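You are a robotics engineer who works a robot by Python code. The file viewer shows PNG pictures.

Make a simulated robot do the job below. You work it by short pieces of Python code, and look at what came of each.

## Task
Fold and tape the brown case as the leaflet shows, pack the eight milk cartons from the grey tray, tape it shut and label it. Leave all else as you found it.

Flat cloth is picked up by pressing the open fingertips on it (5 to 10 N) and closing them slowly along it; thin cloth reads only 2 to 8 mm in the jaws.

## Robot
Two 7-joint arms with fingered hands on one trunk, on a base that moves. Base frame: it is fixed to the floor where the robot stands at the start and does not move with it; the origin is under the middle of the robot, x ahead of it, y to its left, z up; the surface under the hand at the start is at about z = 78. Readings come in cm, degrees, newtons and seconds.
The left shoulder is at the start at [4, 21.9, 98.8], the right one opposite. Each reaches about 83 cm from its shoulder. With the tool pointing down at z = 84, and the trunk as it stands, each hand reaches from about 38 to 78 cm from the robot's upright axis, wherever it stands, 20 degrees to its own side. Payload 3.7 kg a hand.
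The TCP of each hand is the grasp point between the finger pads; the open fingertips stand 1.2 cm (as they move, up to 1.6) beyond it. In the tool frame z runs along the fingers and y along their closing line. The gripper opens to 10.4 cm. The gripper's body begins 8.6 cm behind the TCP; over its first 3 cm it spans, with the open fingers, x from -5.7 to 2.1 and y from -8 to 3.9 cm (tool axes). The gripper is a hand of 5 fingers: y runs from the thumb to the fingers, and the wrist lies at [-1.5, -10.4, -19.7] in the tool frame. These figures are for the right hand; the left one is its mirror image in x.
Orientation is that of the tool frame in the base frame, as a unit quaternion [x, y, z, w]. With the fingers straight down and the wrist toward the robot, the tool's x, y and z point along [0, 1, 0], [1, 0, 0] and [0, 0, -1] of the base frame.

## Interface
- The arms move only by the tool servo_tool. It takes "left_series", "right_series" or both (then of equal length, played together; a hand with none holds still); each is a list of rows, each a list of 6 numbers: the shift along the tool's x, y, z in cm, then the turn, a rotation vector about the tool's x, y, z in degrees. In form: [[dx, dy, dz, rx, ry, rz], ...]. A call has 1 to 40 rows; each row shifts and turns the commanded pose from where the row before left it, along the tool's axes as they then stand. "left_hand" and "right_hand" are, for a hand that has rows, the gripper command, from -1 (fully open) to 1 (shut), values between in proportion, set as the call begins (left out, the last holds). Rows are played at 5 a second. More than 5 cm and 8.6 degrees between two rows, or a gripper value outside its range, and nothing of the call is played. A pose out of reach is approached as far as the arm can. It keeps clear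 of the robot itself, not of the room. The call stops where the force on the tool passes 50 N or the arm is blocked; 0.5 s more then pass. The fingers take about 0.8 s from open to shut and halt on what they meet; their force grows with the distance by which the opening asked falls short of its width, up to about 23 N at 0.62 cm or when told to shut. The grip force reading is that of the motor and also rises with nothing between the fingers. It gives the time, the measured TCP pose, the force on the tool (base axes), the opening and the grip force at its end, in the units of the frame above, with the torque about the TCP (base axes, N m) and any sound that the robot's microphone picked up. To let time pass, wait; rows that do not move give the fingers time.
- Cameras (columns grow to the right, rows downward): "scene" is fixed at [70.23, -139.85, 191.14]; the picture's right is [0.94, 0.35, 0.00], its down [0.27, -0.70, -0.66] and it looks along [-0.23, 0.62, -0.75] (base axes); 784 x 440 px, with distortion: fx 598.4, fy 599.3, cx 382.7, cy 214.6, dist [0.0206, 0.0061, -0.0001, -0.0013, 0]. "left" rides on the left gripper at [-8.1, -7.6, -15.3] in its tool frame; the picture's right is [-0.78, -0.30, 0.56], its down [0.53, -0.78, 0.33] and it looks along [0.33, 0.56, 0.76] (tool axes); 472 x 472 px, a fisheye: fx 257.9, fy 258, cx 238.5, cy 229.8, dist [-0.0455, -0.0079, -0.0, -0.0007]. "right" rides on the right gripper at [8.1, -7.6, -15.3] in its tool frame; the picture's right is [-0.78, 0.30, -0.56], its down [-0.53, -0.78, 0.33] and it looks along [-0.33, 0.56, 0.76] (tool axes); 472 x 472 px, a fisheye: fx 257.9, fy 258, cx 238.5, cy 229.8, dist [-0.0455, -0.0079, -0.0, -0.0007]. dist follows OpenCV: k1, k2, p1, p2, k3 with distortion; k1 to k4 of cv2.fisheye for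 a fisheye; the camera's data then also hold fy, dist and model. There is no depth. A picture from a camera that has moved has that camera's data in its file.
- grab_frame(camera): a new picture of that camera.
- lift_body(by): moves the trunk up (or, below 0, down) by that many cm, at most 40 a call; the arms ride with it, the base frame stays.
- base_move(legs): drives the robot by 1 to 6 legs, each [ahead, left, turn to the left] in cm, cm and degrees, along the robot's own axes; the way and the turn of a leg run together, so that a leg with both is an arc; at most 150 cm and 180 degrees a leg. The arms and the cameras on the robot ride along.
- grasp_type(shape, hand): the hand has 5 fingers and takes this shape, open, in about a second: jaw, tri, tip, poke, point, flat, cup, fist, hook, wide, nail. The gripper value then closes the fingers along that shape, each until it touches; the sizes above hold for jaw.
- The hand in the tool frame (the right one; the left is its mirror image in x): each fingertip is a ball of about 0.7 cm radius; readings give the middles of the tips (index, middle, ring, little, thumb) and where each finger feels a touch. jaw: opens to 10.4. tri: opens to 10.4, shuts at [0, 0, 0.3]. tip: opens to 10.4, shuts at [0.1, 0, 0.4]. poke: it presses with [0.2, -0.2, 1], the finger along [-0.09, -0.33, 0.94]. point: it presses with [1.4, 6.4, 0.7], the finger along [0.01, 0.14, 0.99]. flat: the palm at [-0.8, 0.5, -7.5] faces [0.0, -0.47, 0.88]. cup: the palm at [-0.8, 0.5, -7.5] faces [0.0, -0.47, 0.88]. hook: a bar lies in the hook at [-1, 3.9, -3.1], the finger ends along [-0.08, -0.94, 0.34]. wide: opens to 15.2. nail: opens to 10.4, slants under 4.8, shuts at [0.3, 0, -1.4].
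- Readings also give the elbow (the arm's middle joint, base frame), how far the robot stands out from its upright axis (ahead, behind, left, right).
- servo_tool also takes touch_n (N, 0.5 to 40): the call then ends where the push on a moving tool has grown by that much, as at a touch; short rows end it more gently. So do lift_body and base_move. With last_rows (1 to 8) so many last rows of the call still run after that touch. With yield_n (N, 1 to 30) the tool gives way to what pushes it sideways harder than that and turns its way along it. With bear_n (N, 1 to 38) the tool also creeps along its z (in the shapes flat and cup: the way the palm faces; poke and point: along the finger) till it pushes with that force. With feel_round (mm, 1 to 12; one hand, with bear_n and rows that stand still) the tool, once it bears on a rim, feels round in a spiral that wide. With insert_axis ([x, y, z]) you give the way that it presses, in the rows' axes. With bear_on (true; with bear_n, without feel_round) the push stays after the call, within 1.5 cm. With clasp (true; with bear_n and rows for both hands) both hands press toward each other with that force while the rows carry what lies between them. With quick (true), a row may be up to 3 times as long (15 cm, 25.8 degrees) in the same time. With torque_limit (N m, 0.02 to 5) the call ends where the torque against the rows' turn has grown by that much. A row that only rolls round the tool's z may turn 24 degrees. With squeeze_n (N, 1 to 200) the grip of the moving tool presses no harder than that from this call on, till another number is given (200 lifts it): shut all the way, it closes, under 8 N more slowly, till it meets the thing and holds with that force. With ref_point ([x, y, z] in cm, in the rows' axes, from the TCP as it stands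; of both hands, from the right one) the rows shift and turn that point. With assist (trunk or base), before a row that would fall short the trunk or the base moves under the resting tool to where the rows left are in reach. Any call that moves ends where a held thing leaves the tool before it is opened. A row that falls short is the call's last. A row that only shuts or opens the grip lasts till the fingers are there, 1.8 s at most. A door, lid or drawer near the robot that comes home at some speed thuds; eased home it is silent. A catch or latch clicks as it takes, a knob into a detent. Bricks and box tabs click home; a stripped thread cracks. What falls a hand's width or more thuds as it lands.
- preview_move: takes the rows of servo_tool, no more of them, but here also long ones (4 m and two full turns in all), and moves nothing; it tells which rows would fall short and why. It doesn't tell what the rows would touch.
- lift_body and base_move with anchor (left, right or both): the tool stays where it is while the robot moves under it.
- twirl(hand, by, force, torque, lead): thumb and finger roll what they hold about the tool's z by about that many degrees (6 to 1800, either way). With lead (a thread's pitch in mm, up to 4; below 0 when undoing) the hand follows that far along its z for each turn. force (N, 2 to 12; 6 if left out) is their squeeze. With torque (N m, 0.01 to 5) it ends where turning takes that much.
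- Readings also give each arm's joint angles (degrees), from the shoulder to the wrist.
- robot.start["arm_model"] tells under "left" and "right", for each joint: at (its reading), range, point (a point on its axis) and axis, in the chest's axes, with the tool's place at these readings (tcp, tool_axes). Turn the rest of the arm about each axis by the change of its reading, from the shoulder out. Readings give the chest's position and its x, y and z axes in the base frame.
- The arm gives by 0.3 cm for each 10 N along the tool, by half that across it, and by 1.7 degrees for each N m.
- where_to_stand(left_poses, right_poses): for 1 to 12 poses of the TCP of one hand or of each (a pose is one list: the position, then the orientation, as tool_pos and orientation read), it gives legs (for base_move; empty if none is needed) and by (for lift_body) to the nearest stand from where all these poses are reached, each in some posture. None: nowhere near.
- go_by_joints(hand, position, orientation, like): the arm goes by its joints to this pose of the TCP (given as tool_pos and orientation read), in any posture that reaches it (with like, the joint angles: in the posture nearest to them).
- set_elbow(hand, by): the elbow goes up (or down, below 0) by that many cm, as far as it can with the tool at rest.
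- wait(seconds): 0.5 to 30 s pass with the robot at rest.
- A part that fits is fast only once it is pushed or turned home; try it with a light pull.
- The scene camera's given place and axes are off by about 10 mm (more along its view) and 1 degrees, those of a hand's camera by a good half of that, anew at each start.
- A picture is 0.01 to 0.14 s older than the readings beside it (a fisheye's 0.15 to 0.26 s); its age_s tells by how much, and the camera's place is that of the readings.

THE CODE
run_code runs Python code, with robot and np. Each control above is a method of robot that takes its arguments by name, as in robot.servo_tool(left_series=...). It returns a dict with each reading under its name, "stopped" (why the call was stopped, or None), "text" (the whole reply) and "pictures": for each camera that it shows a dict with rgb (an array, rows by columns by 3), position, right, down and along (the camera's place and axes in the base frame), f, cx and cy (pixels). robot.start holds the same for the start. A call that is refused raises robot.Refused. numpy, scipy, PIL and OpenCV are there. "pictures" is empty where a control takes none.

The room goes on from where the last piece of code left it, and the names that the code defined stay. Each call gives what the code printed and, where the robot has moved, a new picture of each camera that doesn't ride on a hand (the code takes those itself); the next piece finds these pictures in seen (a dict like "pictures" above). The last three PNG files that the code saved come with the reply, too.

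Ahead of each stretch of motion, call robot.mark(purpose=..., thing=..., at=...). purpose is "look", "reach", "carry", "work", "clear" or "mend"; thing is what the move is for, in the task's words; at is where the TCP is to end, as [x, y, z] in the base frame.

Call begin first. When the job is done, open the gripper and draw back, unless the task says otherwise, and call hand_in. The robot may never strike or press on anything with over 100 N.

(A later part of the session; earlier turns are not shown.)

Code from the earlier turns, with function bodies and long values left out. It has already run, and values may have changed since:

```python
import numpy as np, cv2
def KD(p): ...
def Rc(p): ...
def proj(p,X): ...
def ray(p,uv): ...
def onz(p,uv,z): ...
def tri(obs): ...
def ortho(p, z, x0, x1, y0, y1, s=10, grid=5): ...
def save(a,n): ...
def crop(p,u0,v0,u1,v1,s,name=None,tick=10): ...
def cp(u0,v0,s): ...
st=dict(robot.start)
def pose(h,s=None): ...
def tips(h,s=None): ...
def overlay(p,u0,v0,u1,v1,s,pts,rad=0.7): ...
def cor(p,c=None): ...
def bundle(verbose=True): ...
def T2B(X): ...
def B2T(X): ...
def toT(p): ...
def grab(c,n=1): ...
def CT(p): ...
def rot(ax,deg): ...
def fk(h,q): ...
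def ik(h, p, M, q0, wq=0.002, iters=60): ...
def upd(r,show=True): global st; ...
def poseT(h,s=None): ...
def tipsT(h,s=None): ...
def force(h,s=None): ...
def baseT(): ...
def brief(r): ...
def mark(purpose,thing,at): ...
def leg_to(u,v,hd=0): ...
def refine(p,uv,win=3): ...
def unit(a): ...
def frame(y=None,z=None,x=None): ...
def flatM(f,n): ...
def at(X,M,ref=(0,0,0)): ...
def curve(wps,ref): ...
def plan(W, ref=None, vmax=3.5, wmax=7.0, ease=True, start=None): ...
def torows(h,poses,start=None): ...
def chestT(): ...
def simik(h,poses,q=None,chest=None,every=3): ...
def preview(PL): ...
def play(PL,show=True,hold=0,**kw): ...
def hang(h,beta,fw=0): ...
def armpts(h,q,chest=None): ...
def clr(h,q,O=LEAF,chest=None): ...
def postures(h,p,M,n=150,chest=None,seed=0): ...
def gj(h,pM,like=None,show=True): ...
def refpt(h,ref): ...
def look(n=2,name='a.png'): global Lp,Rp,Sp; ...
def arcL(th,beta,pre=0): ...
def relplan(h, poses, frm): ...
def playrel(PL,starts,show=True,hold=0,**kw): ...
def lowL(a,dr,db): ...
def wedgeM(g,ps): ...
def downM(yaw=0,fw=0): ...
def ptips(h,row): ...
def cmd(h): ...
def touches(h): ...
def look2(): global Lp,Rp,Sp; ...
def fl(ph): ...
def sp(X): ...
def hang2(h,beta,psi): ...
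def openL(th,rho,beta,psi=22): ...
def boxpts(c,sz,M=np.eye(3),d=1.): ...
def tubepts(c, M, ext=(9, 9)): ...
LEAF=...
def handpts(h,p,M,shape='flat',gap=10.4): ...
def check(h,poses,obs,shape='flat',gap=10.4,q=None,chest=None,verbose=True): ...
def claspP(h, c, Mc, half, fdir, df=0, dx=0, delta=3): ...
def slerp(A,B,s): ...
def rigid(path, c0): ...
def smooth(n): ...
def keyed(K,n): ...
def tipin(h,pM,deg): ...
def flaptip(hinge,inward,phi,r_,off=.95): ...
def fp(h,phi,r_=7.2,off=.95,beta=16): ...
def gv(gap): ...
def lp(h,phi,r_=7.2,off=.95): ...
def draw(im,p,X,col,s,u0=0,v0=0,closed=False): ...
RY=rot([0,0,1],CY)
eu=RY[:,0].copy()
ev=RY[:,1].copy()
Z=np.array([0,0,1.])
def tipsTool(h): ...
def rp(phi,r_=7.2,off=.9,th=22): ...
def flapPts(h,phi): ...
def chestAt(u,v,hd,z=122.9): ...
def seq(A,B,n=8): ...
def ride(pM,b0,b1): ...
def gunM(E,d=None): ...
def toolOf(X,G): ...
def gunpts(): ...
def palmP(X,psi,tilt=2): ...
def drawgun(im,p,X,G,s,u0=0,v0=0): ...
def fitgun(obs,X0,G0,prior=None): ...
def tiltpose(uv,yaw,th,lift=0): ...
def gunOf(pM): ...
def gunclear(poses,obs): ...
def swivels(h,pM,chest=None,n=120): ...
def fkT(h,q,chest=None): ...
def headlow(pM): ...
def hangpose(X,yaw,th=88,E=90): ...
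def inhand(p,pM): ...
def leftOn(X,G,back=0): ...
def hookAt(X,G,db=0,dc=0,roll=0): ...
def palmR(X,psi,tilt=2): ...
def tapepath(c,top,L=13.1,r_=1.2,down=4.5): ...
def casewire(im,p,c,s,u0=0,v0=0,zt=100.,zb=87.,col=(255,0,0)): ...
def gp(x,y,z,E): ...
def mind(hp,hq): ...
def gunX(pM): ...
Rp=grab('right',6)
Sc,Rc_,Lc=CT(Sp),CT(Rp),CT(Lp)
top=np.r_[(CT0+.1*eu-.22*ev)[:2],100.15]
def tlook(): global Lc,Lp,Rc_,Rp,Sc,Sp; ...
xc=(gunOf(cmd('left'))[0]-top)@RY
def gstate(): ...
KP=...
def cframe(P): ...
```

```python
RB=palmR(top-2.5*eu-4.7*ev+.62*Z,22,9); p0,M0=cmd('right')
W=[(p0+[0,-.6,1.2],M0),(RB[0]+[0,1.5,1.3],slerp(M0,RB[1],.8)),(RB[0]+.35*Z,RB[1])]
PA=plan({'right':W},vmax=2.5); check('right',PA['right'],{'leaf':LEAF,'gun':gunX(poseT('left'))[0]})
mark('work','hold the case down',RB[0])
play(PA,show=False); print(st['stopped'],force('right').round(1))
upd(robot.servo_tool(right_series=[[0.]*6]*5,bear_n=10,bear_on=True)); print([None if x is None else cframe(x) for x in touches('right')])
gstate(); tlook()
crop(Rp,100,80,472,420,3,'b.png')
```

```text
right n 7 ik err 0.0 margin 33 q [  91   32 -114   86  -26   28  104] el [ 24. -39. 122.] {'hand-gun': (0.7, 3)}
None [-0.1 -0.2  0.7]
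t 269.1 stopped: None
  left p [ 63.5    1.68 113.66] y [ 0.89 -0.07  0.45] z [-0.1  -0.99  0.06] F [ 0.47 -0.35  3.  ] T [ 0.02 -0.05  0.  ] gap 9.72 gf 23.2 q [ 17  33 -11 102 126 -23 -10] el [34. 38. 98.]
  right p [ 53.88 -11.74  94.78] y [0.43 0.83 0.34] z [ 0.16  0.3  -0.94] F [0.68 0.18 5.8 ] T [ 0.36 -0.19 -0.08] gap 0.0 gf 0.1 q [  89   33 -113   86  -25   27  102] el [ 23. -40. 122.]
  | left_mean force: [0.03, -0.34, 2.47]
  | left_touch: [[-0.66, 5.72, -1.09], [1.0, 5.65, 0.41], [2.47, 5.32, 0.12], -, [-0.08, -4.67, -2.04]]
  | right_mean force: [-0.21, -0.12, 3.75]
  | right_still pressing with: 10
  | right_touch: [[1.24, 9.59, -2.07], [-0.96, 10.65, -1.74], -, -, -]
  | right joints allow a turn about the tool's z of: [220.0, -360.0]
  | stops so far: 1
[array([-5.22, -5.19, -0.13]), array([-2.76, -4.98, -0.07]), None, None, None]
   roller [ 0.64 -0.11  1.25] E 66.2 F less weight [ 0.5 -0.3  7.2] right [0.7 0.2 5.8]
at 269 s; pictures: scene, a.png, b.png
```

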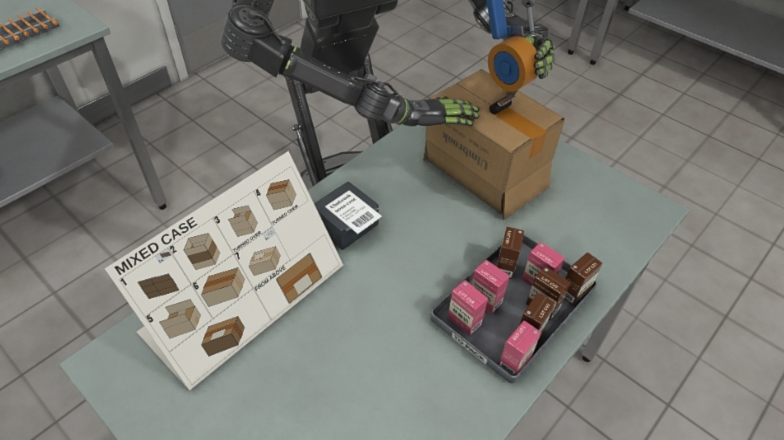

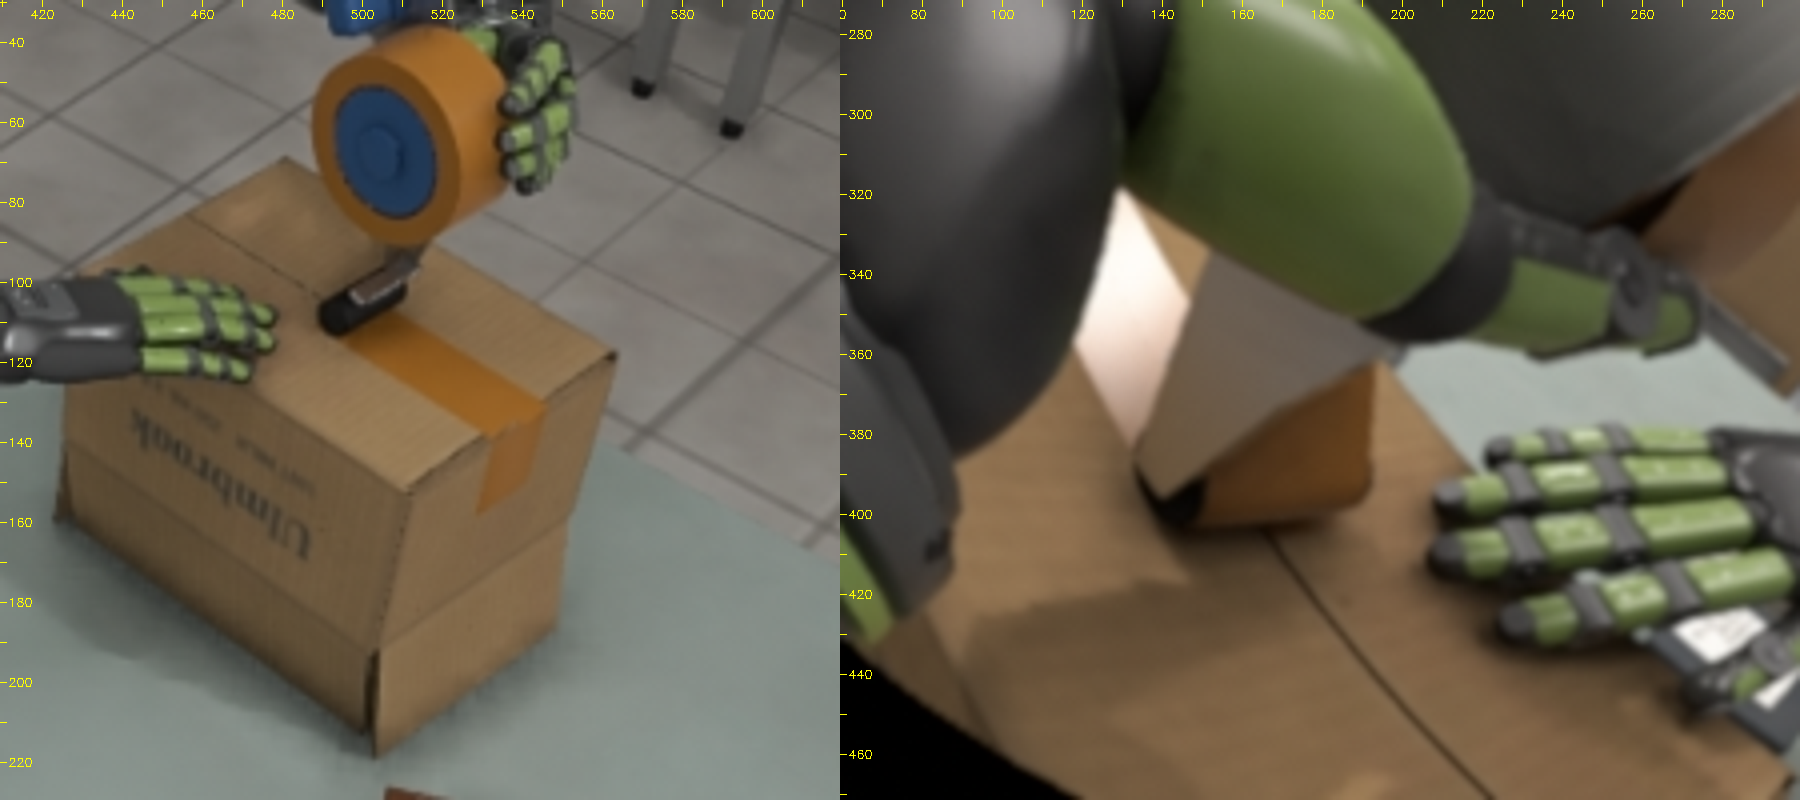

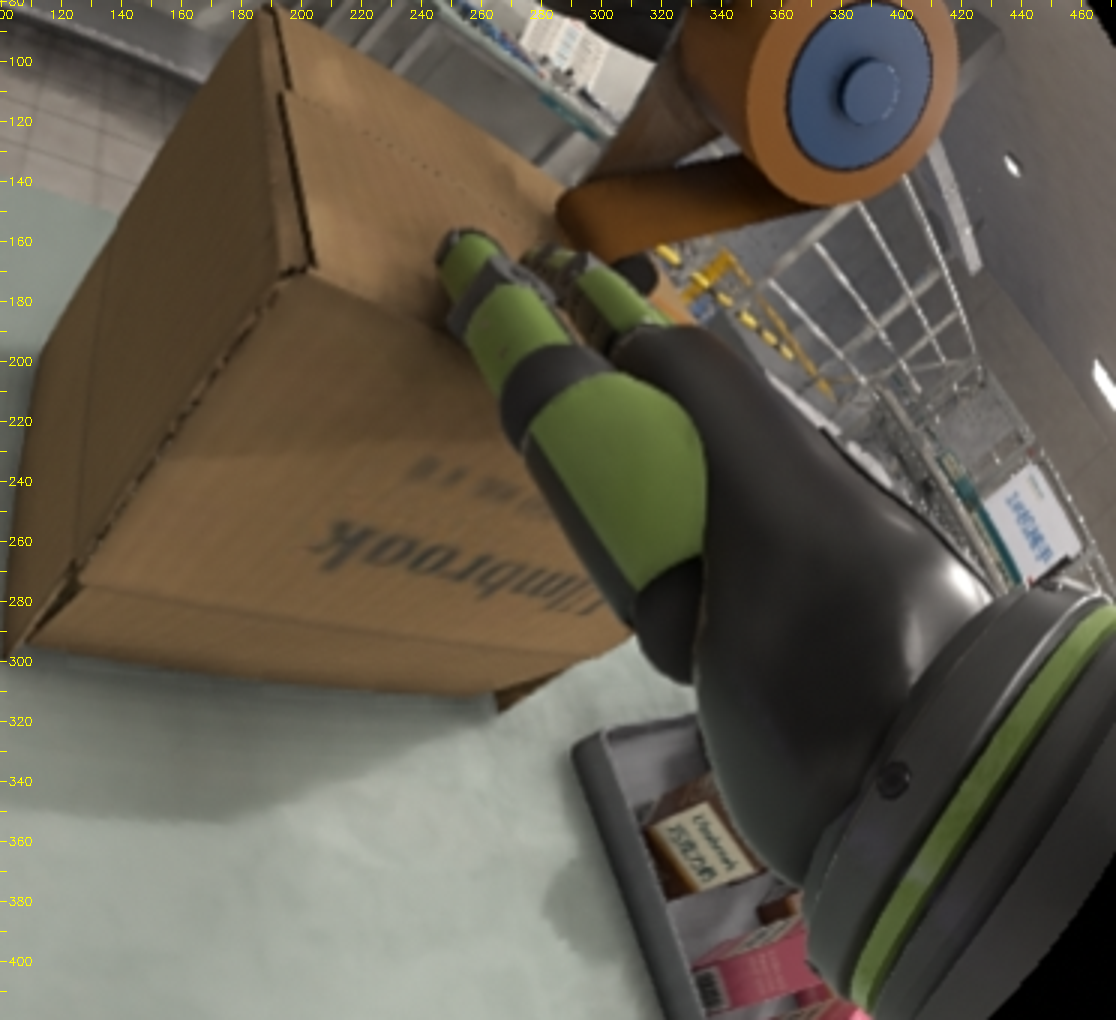

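```python
print('NR',cframe(tri([(Rc_,(193.5,172.5)),(Lc,(298,465))])[0]),'NL',cframe(tri([(Rc_,(186.5,81)),(Sc,(480.5,68.5))])[0]),'seam',cframe(tri([(Rc_,(193,110.5)),(Sc,(456.5,83))])[0]))
print('seam',cframe(onz(Lc,[(166,405),(190,435),(222,470)],100.15)))
print('near wall low',cframe(onz(Rc_,(123,270),87.)),'FR',cframe(onz(Sc,(512,152.5),99.9)),'FL',cframe(onz(Sc,(564,117.5),99.9)))
print('tape',cframe(onz(Sc,[(497,116),(530,138),(510,107.5),(545.5,130)],100.15)))
```

```text
NR [-13.68 -10.1   -0.47] NL [-13.44   8.61  -0.28] seam [-13.2   -0.46  -0.3 ]
seam [[-0.48 -0.51  0.  ]
 [-4.12 -0.64  0.  ]
 [-8.52 -0.64  0.  ]]
near wall low [[-13.9   -9.65 -13.15]] FR [[12.41 -9.47 -0.25]] FL [[12.52  9.03 -0.25]]
tape [[ 2.06 -2.74  0.  ]
 [12.08 -2.94  0.  ]
 [ 1.99  1.99  0.  ]
 [12.64  1.91  0.  ]]
at 269 s; pictures: none, as the robot has not moved
```

```python
xs=[.3,-.8,-2.3,-3.9,-5.5,-7.1,-8.7,-10.2,-11.5,-12.4,-12.8]
rows=[gp(x,max(-.35,(x-.8)*.06),1.0,66+(x-.8)*1.7) for x in xs]
KN=[(-13.4,.85,42),(-14.0,.55,41),(-14.4,0,40),(-14.5,-.7,40),(-14.5,-2,40),(-14.5,-3.5,40),(-14.5,-5,40)]
preview({'left':rows+[gp(x,-.35,z,E) for x,z,E in KN]+[gp(-14.6,-.35,-5,E) for E in(46,52,58,64)]})
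mark('work','tape along the bottom seam',rows[-1][0])
play({'left':rows}); gstate(); tlook(); crop(Rp,100,20,400,300,4,'b.png')
```

```text
every row is in reach
left fingertips at the last pose, as now bent (base frame): [[49.9, -18.3, 111.1], [50.2, -18.9, 109.4], [50.8, -19.0, 107.8], [51.8, -17.7, 106.2], [40.8, -13.7, 105.0]]
t 271.8 stopped: None
  left p [ 45.17   3.21 112.86] y [ 0.63 -0.05  0.77] z [-0.12 -0.99  0.04] F [ 1.19 -0.26  0.4 ] T [-0.12 -0.35  0.01] gap 9.7 gf 23.3 q [-12  16   4 127 126 -38 -40] el [18. 35. 93.]
  right p [ 53.93 -11.77  94.81] y [0.43 0.83 0.36] z [ 0.17  0.32 -0.93] F [-1.33 -0.45  9.5 ] T [ 0.73 -0.48 -0.02] gap 9.57 gf 0.0 q [  88   33 -112   86  -25   28  100] el [ 23. -40. 121.]
  | left_touch: [[-0.72, 5.6, -1.05], [1.0, 5.56, 0.39], [2.47, 5.5, 0.03], -, [-0.04, -4.7, -1.96]]
  | right_still pressing with: 10
  | right_touch: [[1.24, 9.35, -2.01], [-1.1, 10.51, -1.66], [-3.19, 9.57, -1.81], -, -]
  | left joints allow a turn about the tool's z of: [180.0, -40.0]
  | heard: rip, rip
  | stops so far: 1
   roller [-12.71  -0.22   1.31] E 42.1 F less weight [ 1.2 -0.1  4.6] right [-1.3 -0.6  9.5]
at 272 s; pictures: scene, a.png, b.png
```

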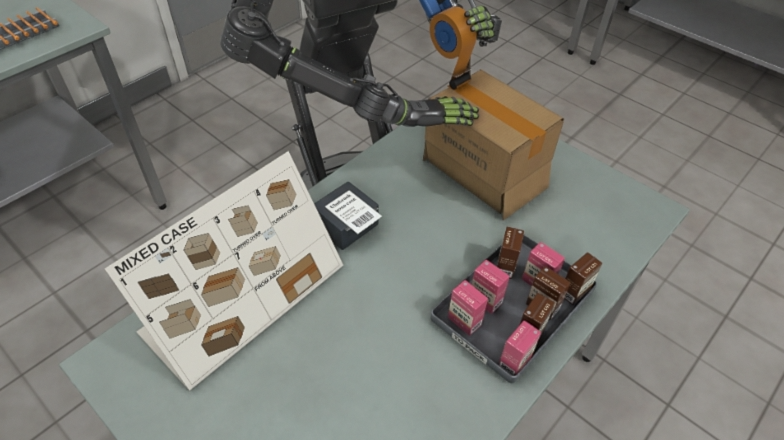

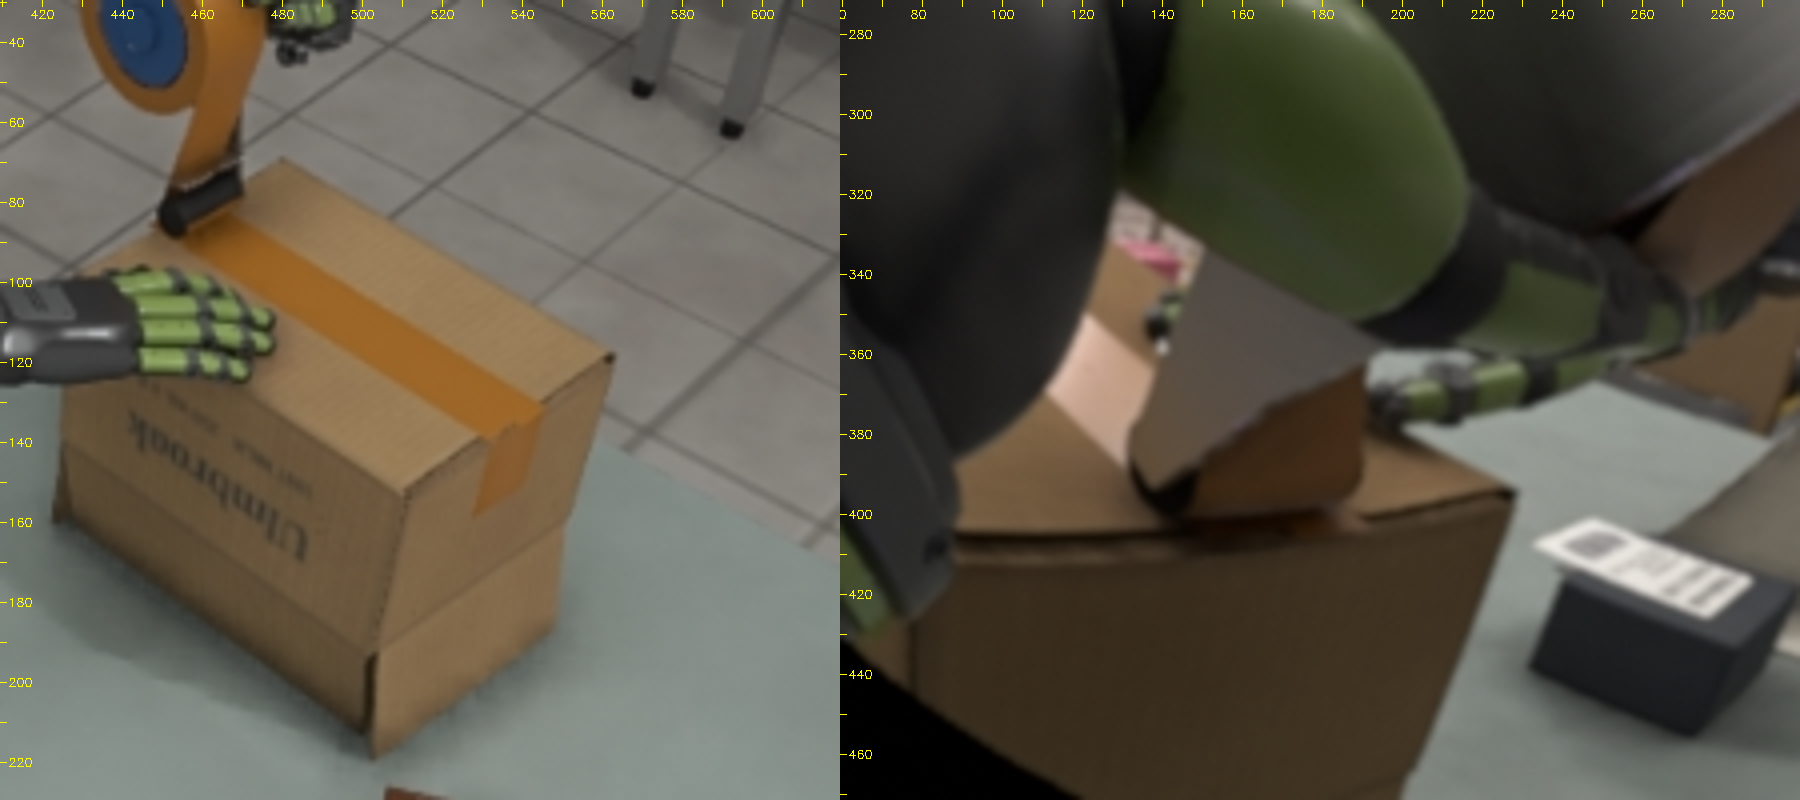

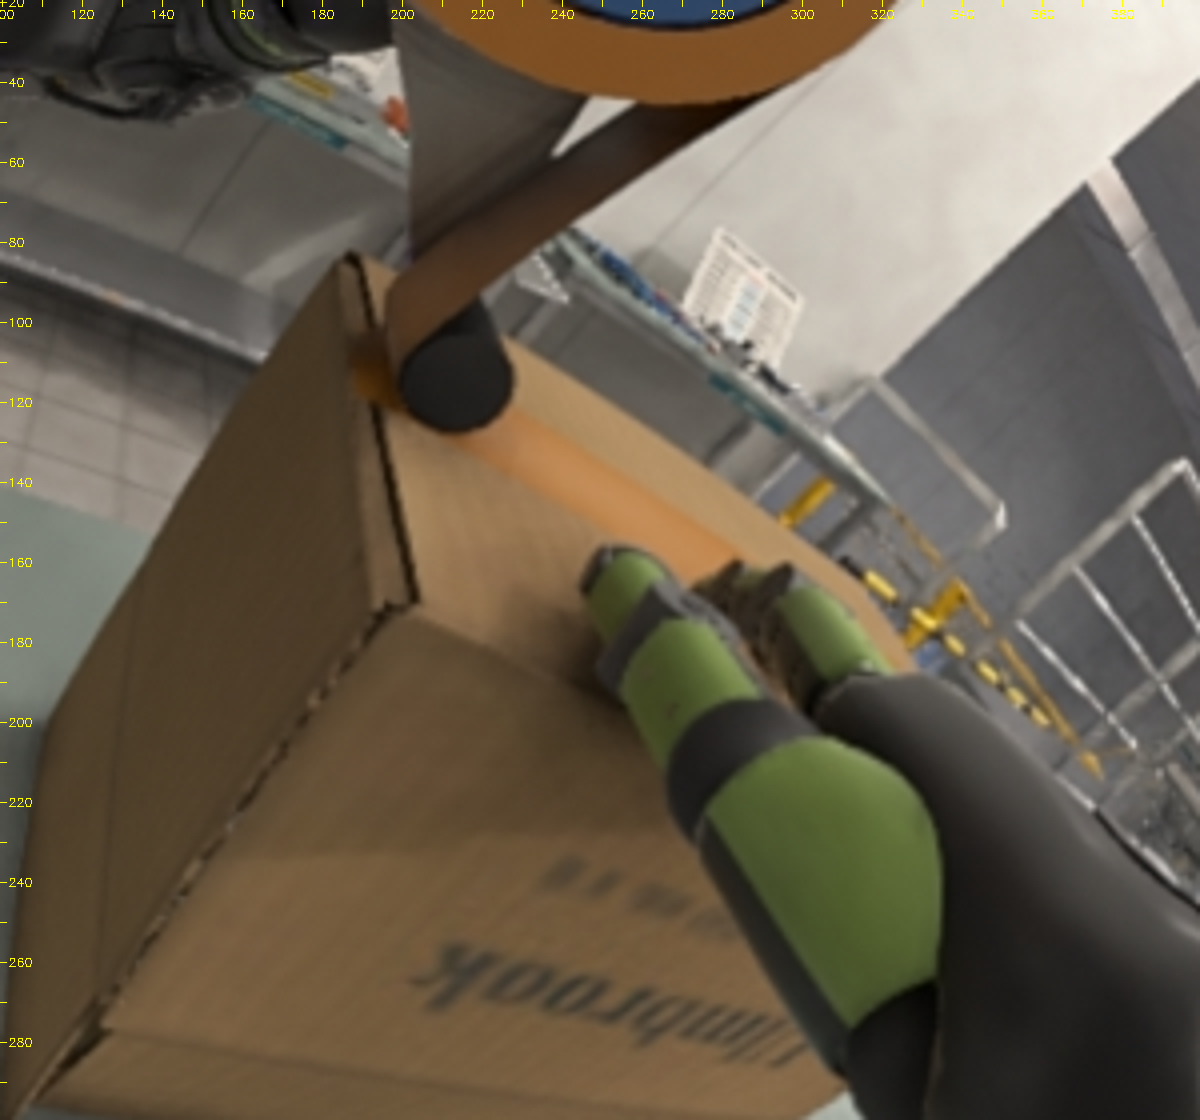

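```python
NRc=cframe(tri([(Rc_,(192.8,173.5)),(Lc,(229,394))])[0]); NLc=cframe(tri([(Rc_,(186.5,83)),(Sc,(479.5,69))])[0]); print(NRc,NLc)
xw=(NRc[0]+NLc[0])/2; print(xw)
assert -14.3<xw<-13.4
xr=xw-1.2+.3
KN=[(xw+.6,1.,42),(xw,.82,41.5),(xw-.55,.45,41),(xr+.05,-.05,40.5),(xr,-.7,40),(xr,-1.5,40)]
mark('work','tape down the near wall',gp(xr,-.35,-5,40)[0])
play({'left':[gp(x,-.35,z,E) for x,z,E in KN]},touch_n=14); gstate(); tlook(); crop(Rp,100,20,400,300,4,'b.png')
```

```text
[-13.83 -10.33  -0.41] [-13.32   8.08  -0.15]
-13.575
t 273.9 stopped: None
  left p [ 42.61   3.35 109.97] y [ 0.61 -0.04  0.79] z [-0.13 -0.99  0.04] F [-1.53  0.55 -3.7 ] T [ 0.04  0.12 -0.03] gap 9.7 gf 22.8 q [-18  12   4 126 129 -45 -50] el [14. 34. 93.]
  right p [ 53.95 -11.76  94.81] y [0.43 0.83 0.36] z [ 0.17  0.32 -0.93] F [ 0.13 -0.05  9.9 ] T [ 0.8  -0.51 -0.07] gap 0.0 gf 0.0 q [  88   33 -112   85  -25   28  100] el [ 23. -40. 121.]
  | left_touch: [[-0.57, 5.5, -0.91], [1.17, 5.54, 0.41], [2.62, 5.36, 0.12], -, [-0.21, -4.63, -2.03]]
  | right_still pressing with: 10
  | right_touch: [[1.17, 9.43, -1.96], [-1.03, 10.45, -1.51], [-3.3, 9.58, -1.98], -, -]
  | left joints allow a turn about the tool's z of: [170.0, -50.0]
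  | stops so far: 1
   roller [-14.92  -0.37  -1.43] E 40.3 F less weight [-1.6  0.4  0.5] right [ 0.1 -0.   9.9]
at 274 s; pictures: scene, a.png, b.png
```

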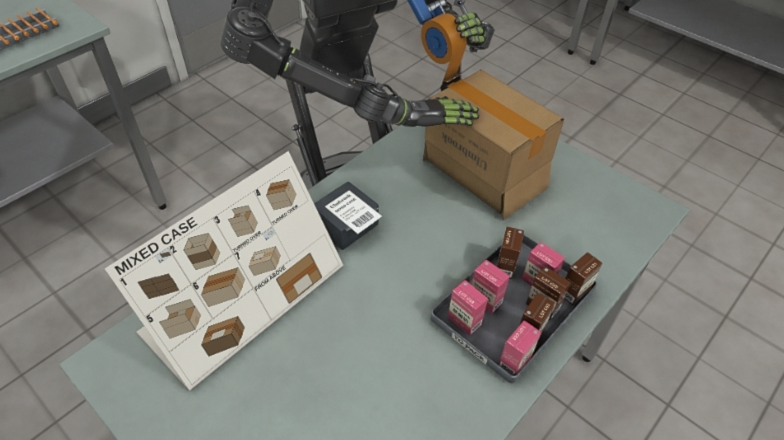

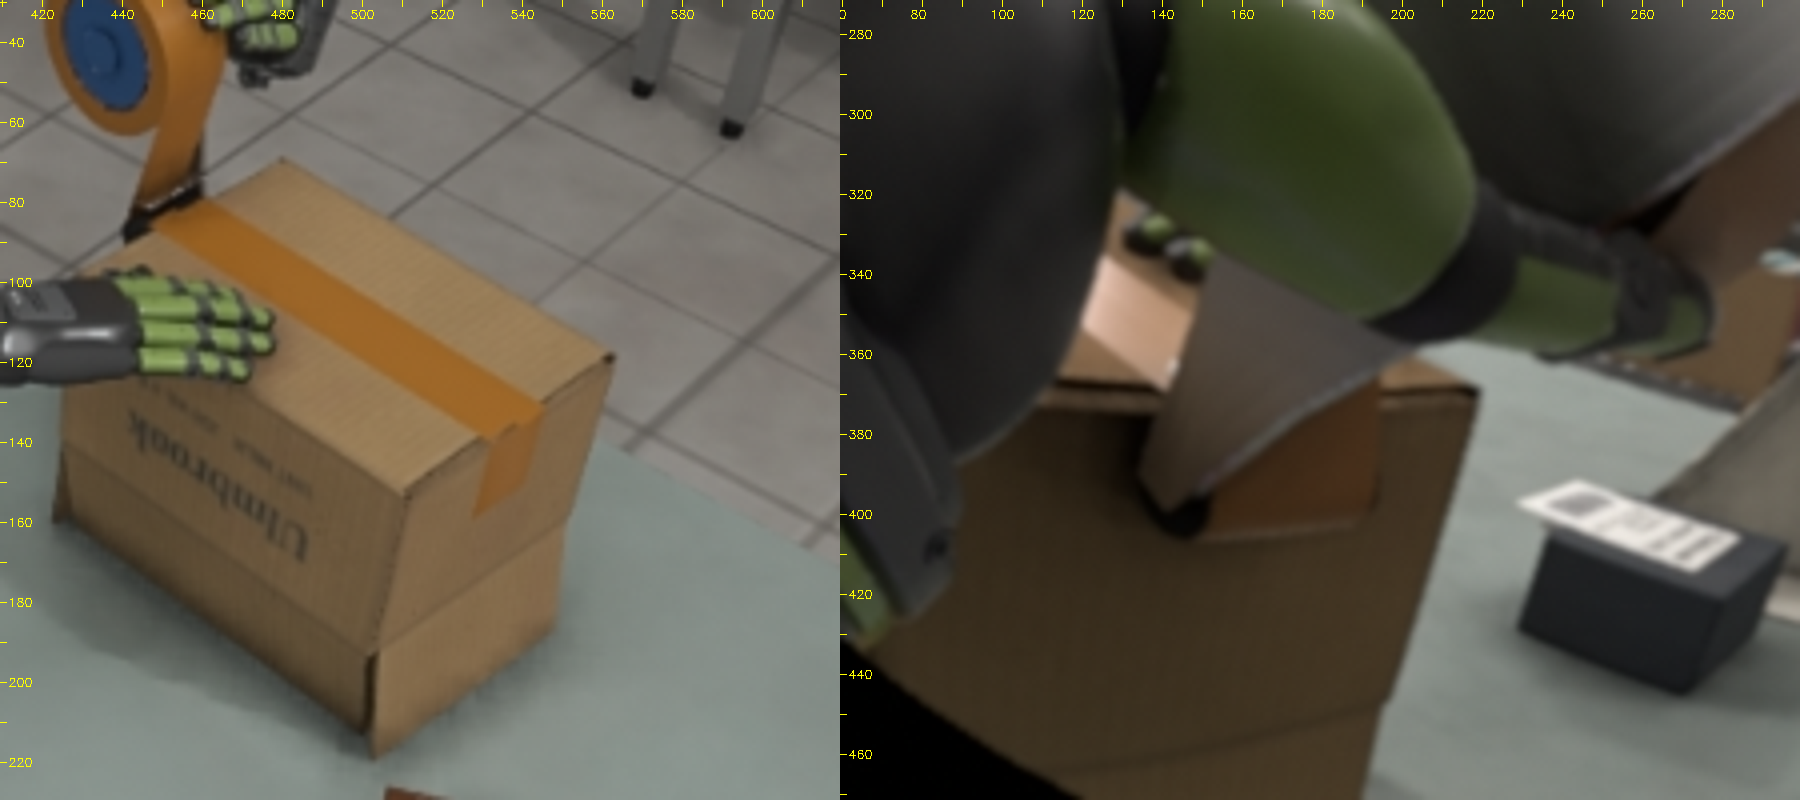

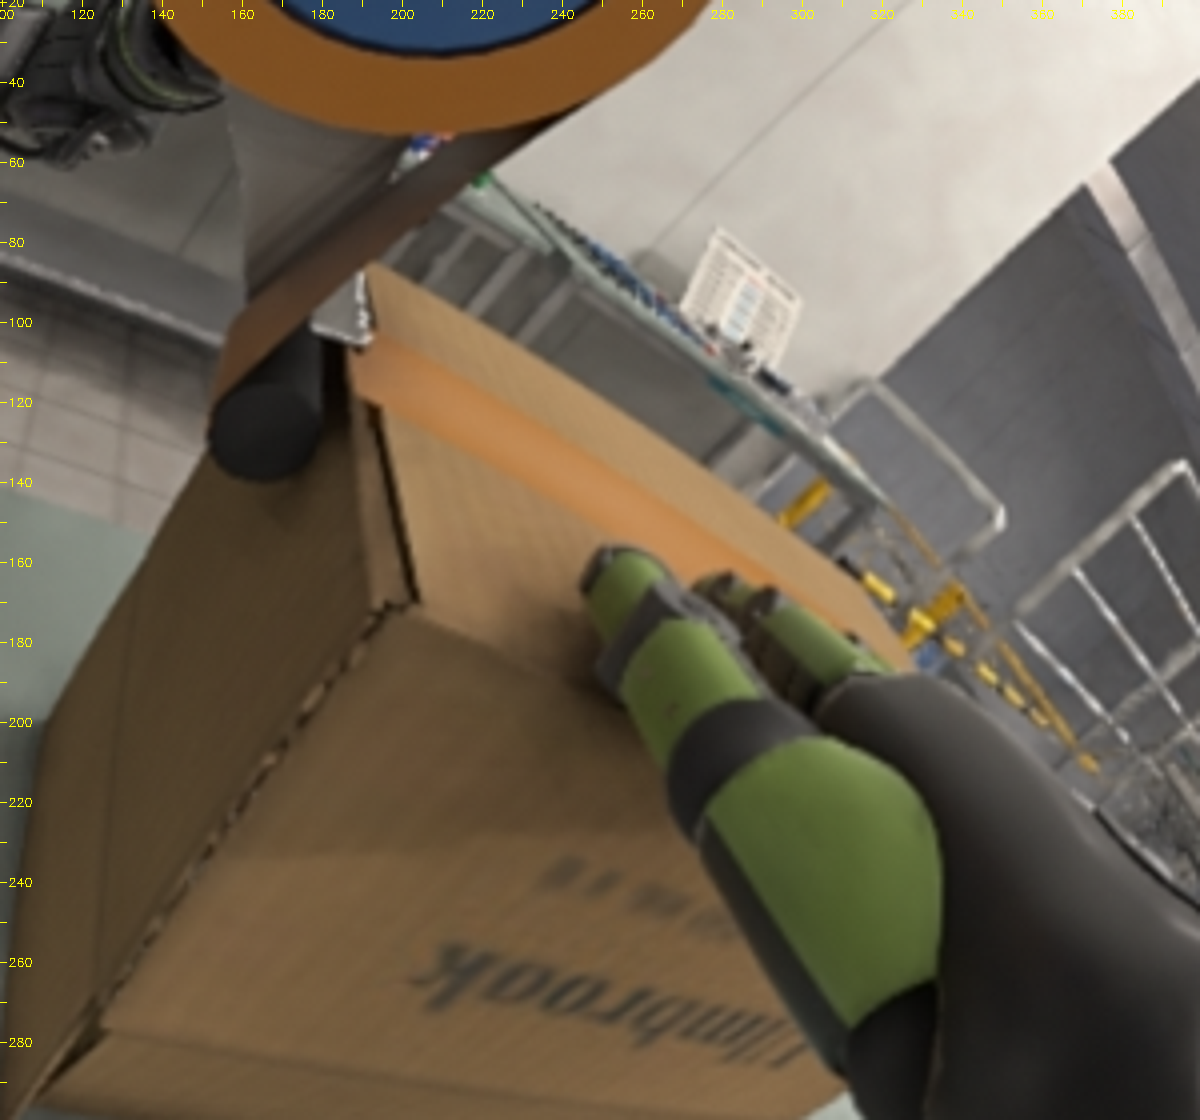

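```python
xr2=xr+.3
rows=[gp(x,-.35,z,E) for x,z,E in[(xr+.15,-1.7,38.5),(xr2,-2.3,36.5),(xr2,-3.2,35),(xr2,-4.2,34),(xr2,-5.2,34),(xr2,-5.9,34),(xr2,-6.2,34)]]
preview({'left':rows}); X,G=gunOf(rows[-1]); c_,C_=chestT(); print('tail',C_.T@(X+G@np.array([29,3.3,0])-c_))
play({'left':rows},touch_n=10); gstate(); tlook(); crop(Rp,100,20,400,300,4,'b.png')
```

```text
every row is in reach
left fingertips at the last pose, as now bent (base frame): [[42.6, -14.4, 110.2], [43.6, -15.5, 109.0], [44.8, -15.9, 108.0], [46.5, -14.9, 106.8], [37.3, -11.9, 100.0]]
tail [18.52  4.29 -9.82]
t 276.7 stopped: None
  left p [ 41.76   3.32 104.68] y [ 0.53 -0.04  0.85] z [-0.13 -0.99  0.03] F [-4.61  0.13 -3.8 ] T [0.09 0.43 0.01] gap 9.71 gf 22.9 q [-19   9   4 116 134 -56 -65] el [12. 33. 92.]
  right p [ 54.01 -11.86  94.81] y [0.43 0.83 0.36] z [ 0.17  0.32 -0.93] F [ 0.47 -0.35  8.5 ] T [ 0.71 -0.44 -0.09] gap 9.58 gf 0.1 q [  88   33 -112   86  -25   28  101] el [ 23. -40. 121.]
  | left_touch: [[-0.57, 5.45, -0.87], [0.98, 5.38, 0.42], [2.4, 5.25, 0.12], -, [-0.19, -4.83, -2.0]]
  | right_still pressing with: 10
  | right_touch: [[1.16, 9.41, -1.98], [-1.09, 10.55, -1.62], [-3.34, 9.57, -1.86], -, -]
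  | left joints allow a turn about the tool's z of: [150.0, -80.0]
  | heard: rip
  | stops so far: 1
   roller [-14.74  -0.42  -6.22] E 34.9 F less weight [-4.6 -0.3  0.4] right [ 0.5 -0.3  8.5]
at 277 s; pictures: scene, a.png, b.png
```

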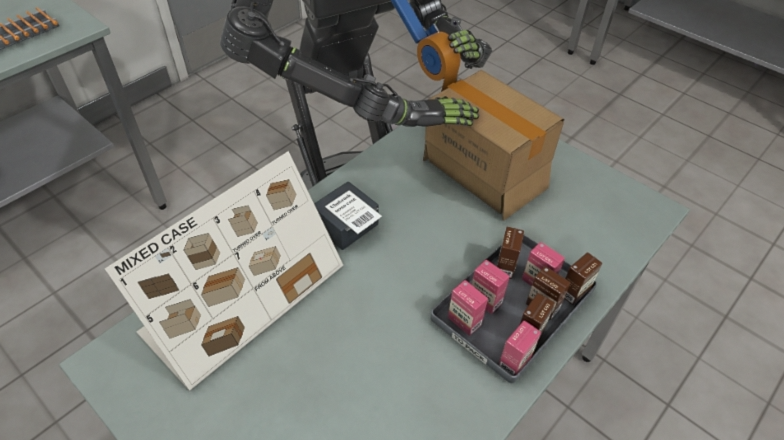

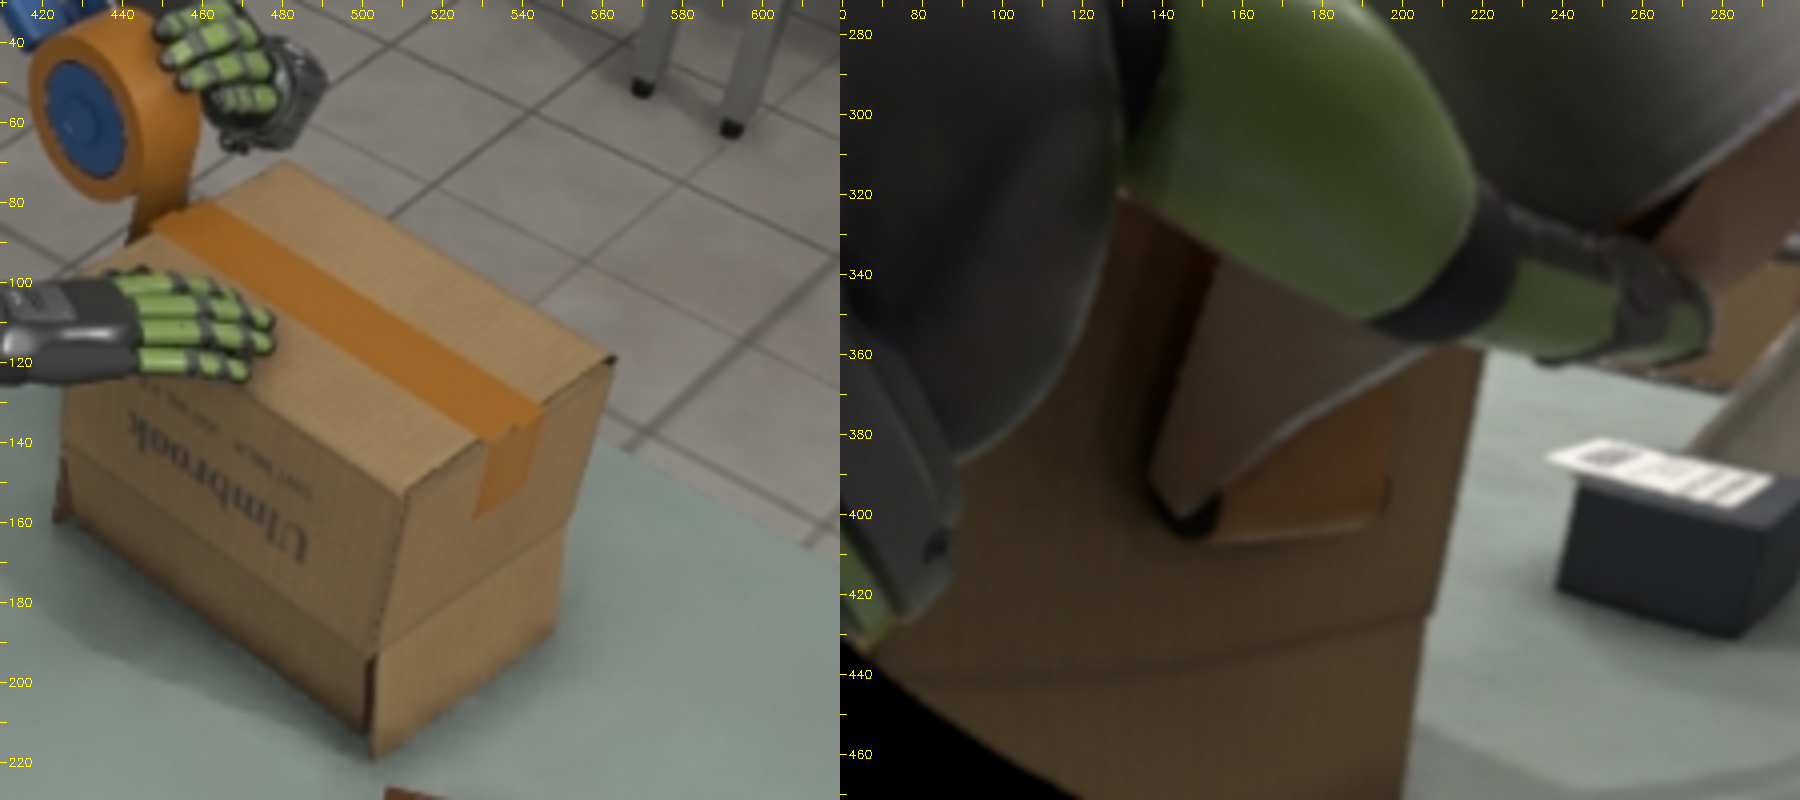

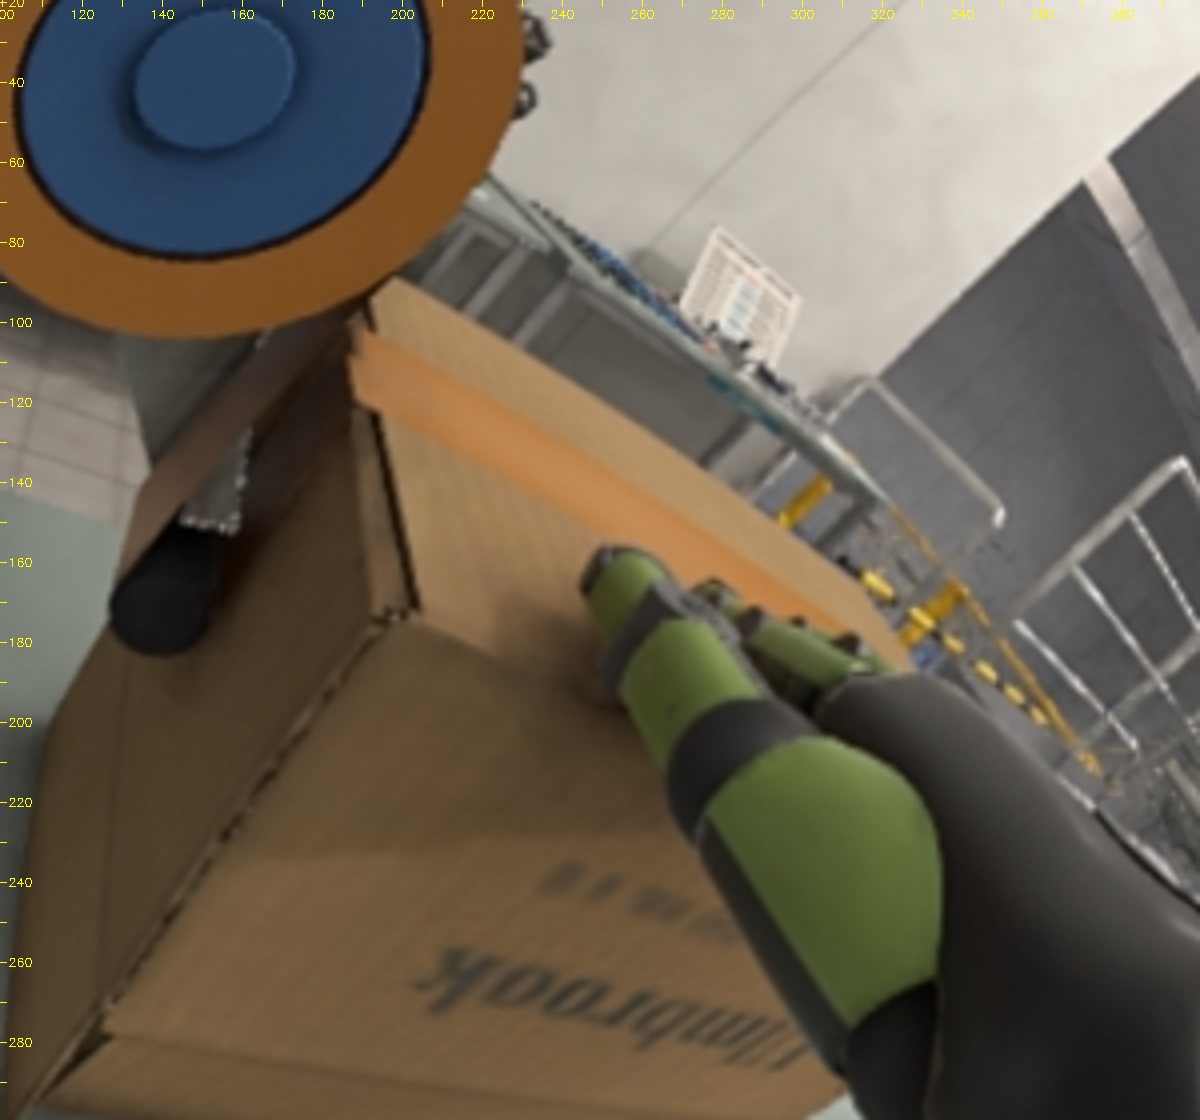

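```python
def cutp(E,x0,z,y=-.35,extra=0):
    t=np.radians(E); return gp(x0-max(0,2.65*np.sin(t)-.84*np.cos(t)-1.2)+extra,y,z,E)
rows=[cutp(E,xr2,-6.2) for E in(36,40,44,48,52,55,56)]
mark('work','cut the tape',rows[-1][0])
play({'left':rows},touch_n=10); gstate(); tlook(); crop(Rp,100,20,400,300,4,'b.png')
```

```text
t 279.1 stopped: None
  left p [ 45.59   2.95 106.19] y [ 0.81 -0.06  0.59] z [-0.12 -0.99  0.05] F [-6.67  1.44 -2.5 ] T [0.1  0.26 0.05] gap 9.79 gf 22.7 q [-18  18  -1 122 131 -34 -41] el [15. 37. 93.]
  right p [ 54.06 -11.84  94.82] y [0.44 0.82 0.36] z [ 0.17  0.31 -0.93] F [ 2.53 -0.35 11.2 ] T [ 0.82 -0.48 -0.24] gap 9.58 gf 0.0 q [  88   33 -112   86  -25   27  101] el [ 23. -40. 121.]
  | left_touch: [[-0.71, 5.38, -0.85], [0.96, 5.4, 0.44], [2.45, 5.11, 0.07], -, [-0.09, -4.79, -1.98]]
  | right_still pressing with: 10
  | right_touch: [[1.17, 9.46, -1.85], [-1.1, 10.4, -1.5], [-3.34, 9.5, -1.86], -, -]
  | left joints allow a turn about the tool's z of: [170.0, -60.0]
  | heard: snap
  | stops so far: 1
   roller [-15.25  -0.48  -6.13] E 56.5 F less weight [-6.8  0.8  1.7] right [ 2.6 -0.1 11.2]
at 279 s; pictures: scene, a.png, b.png
```

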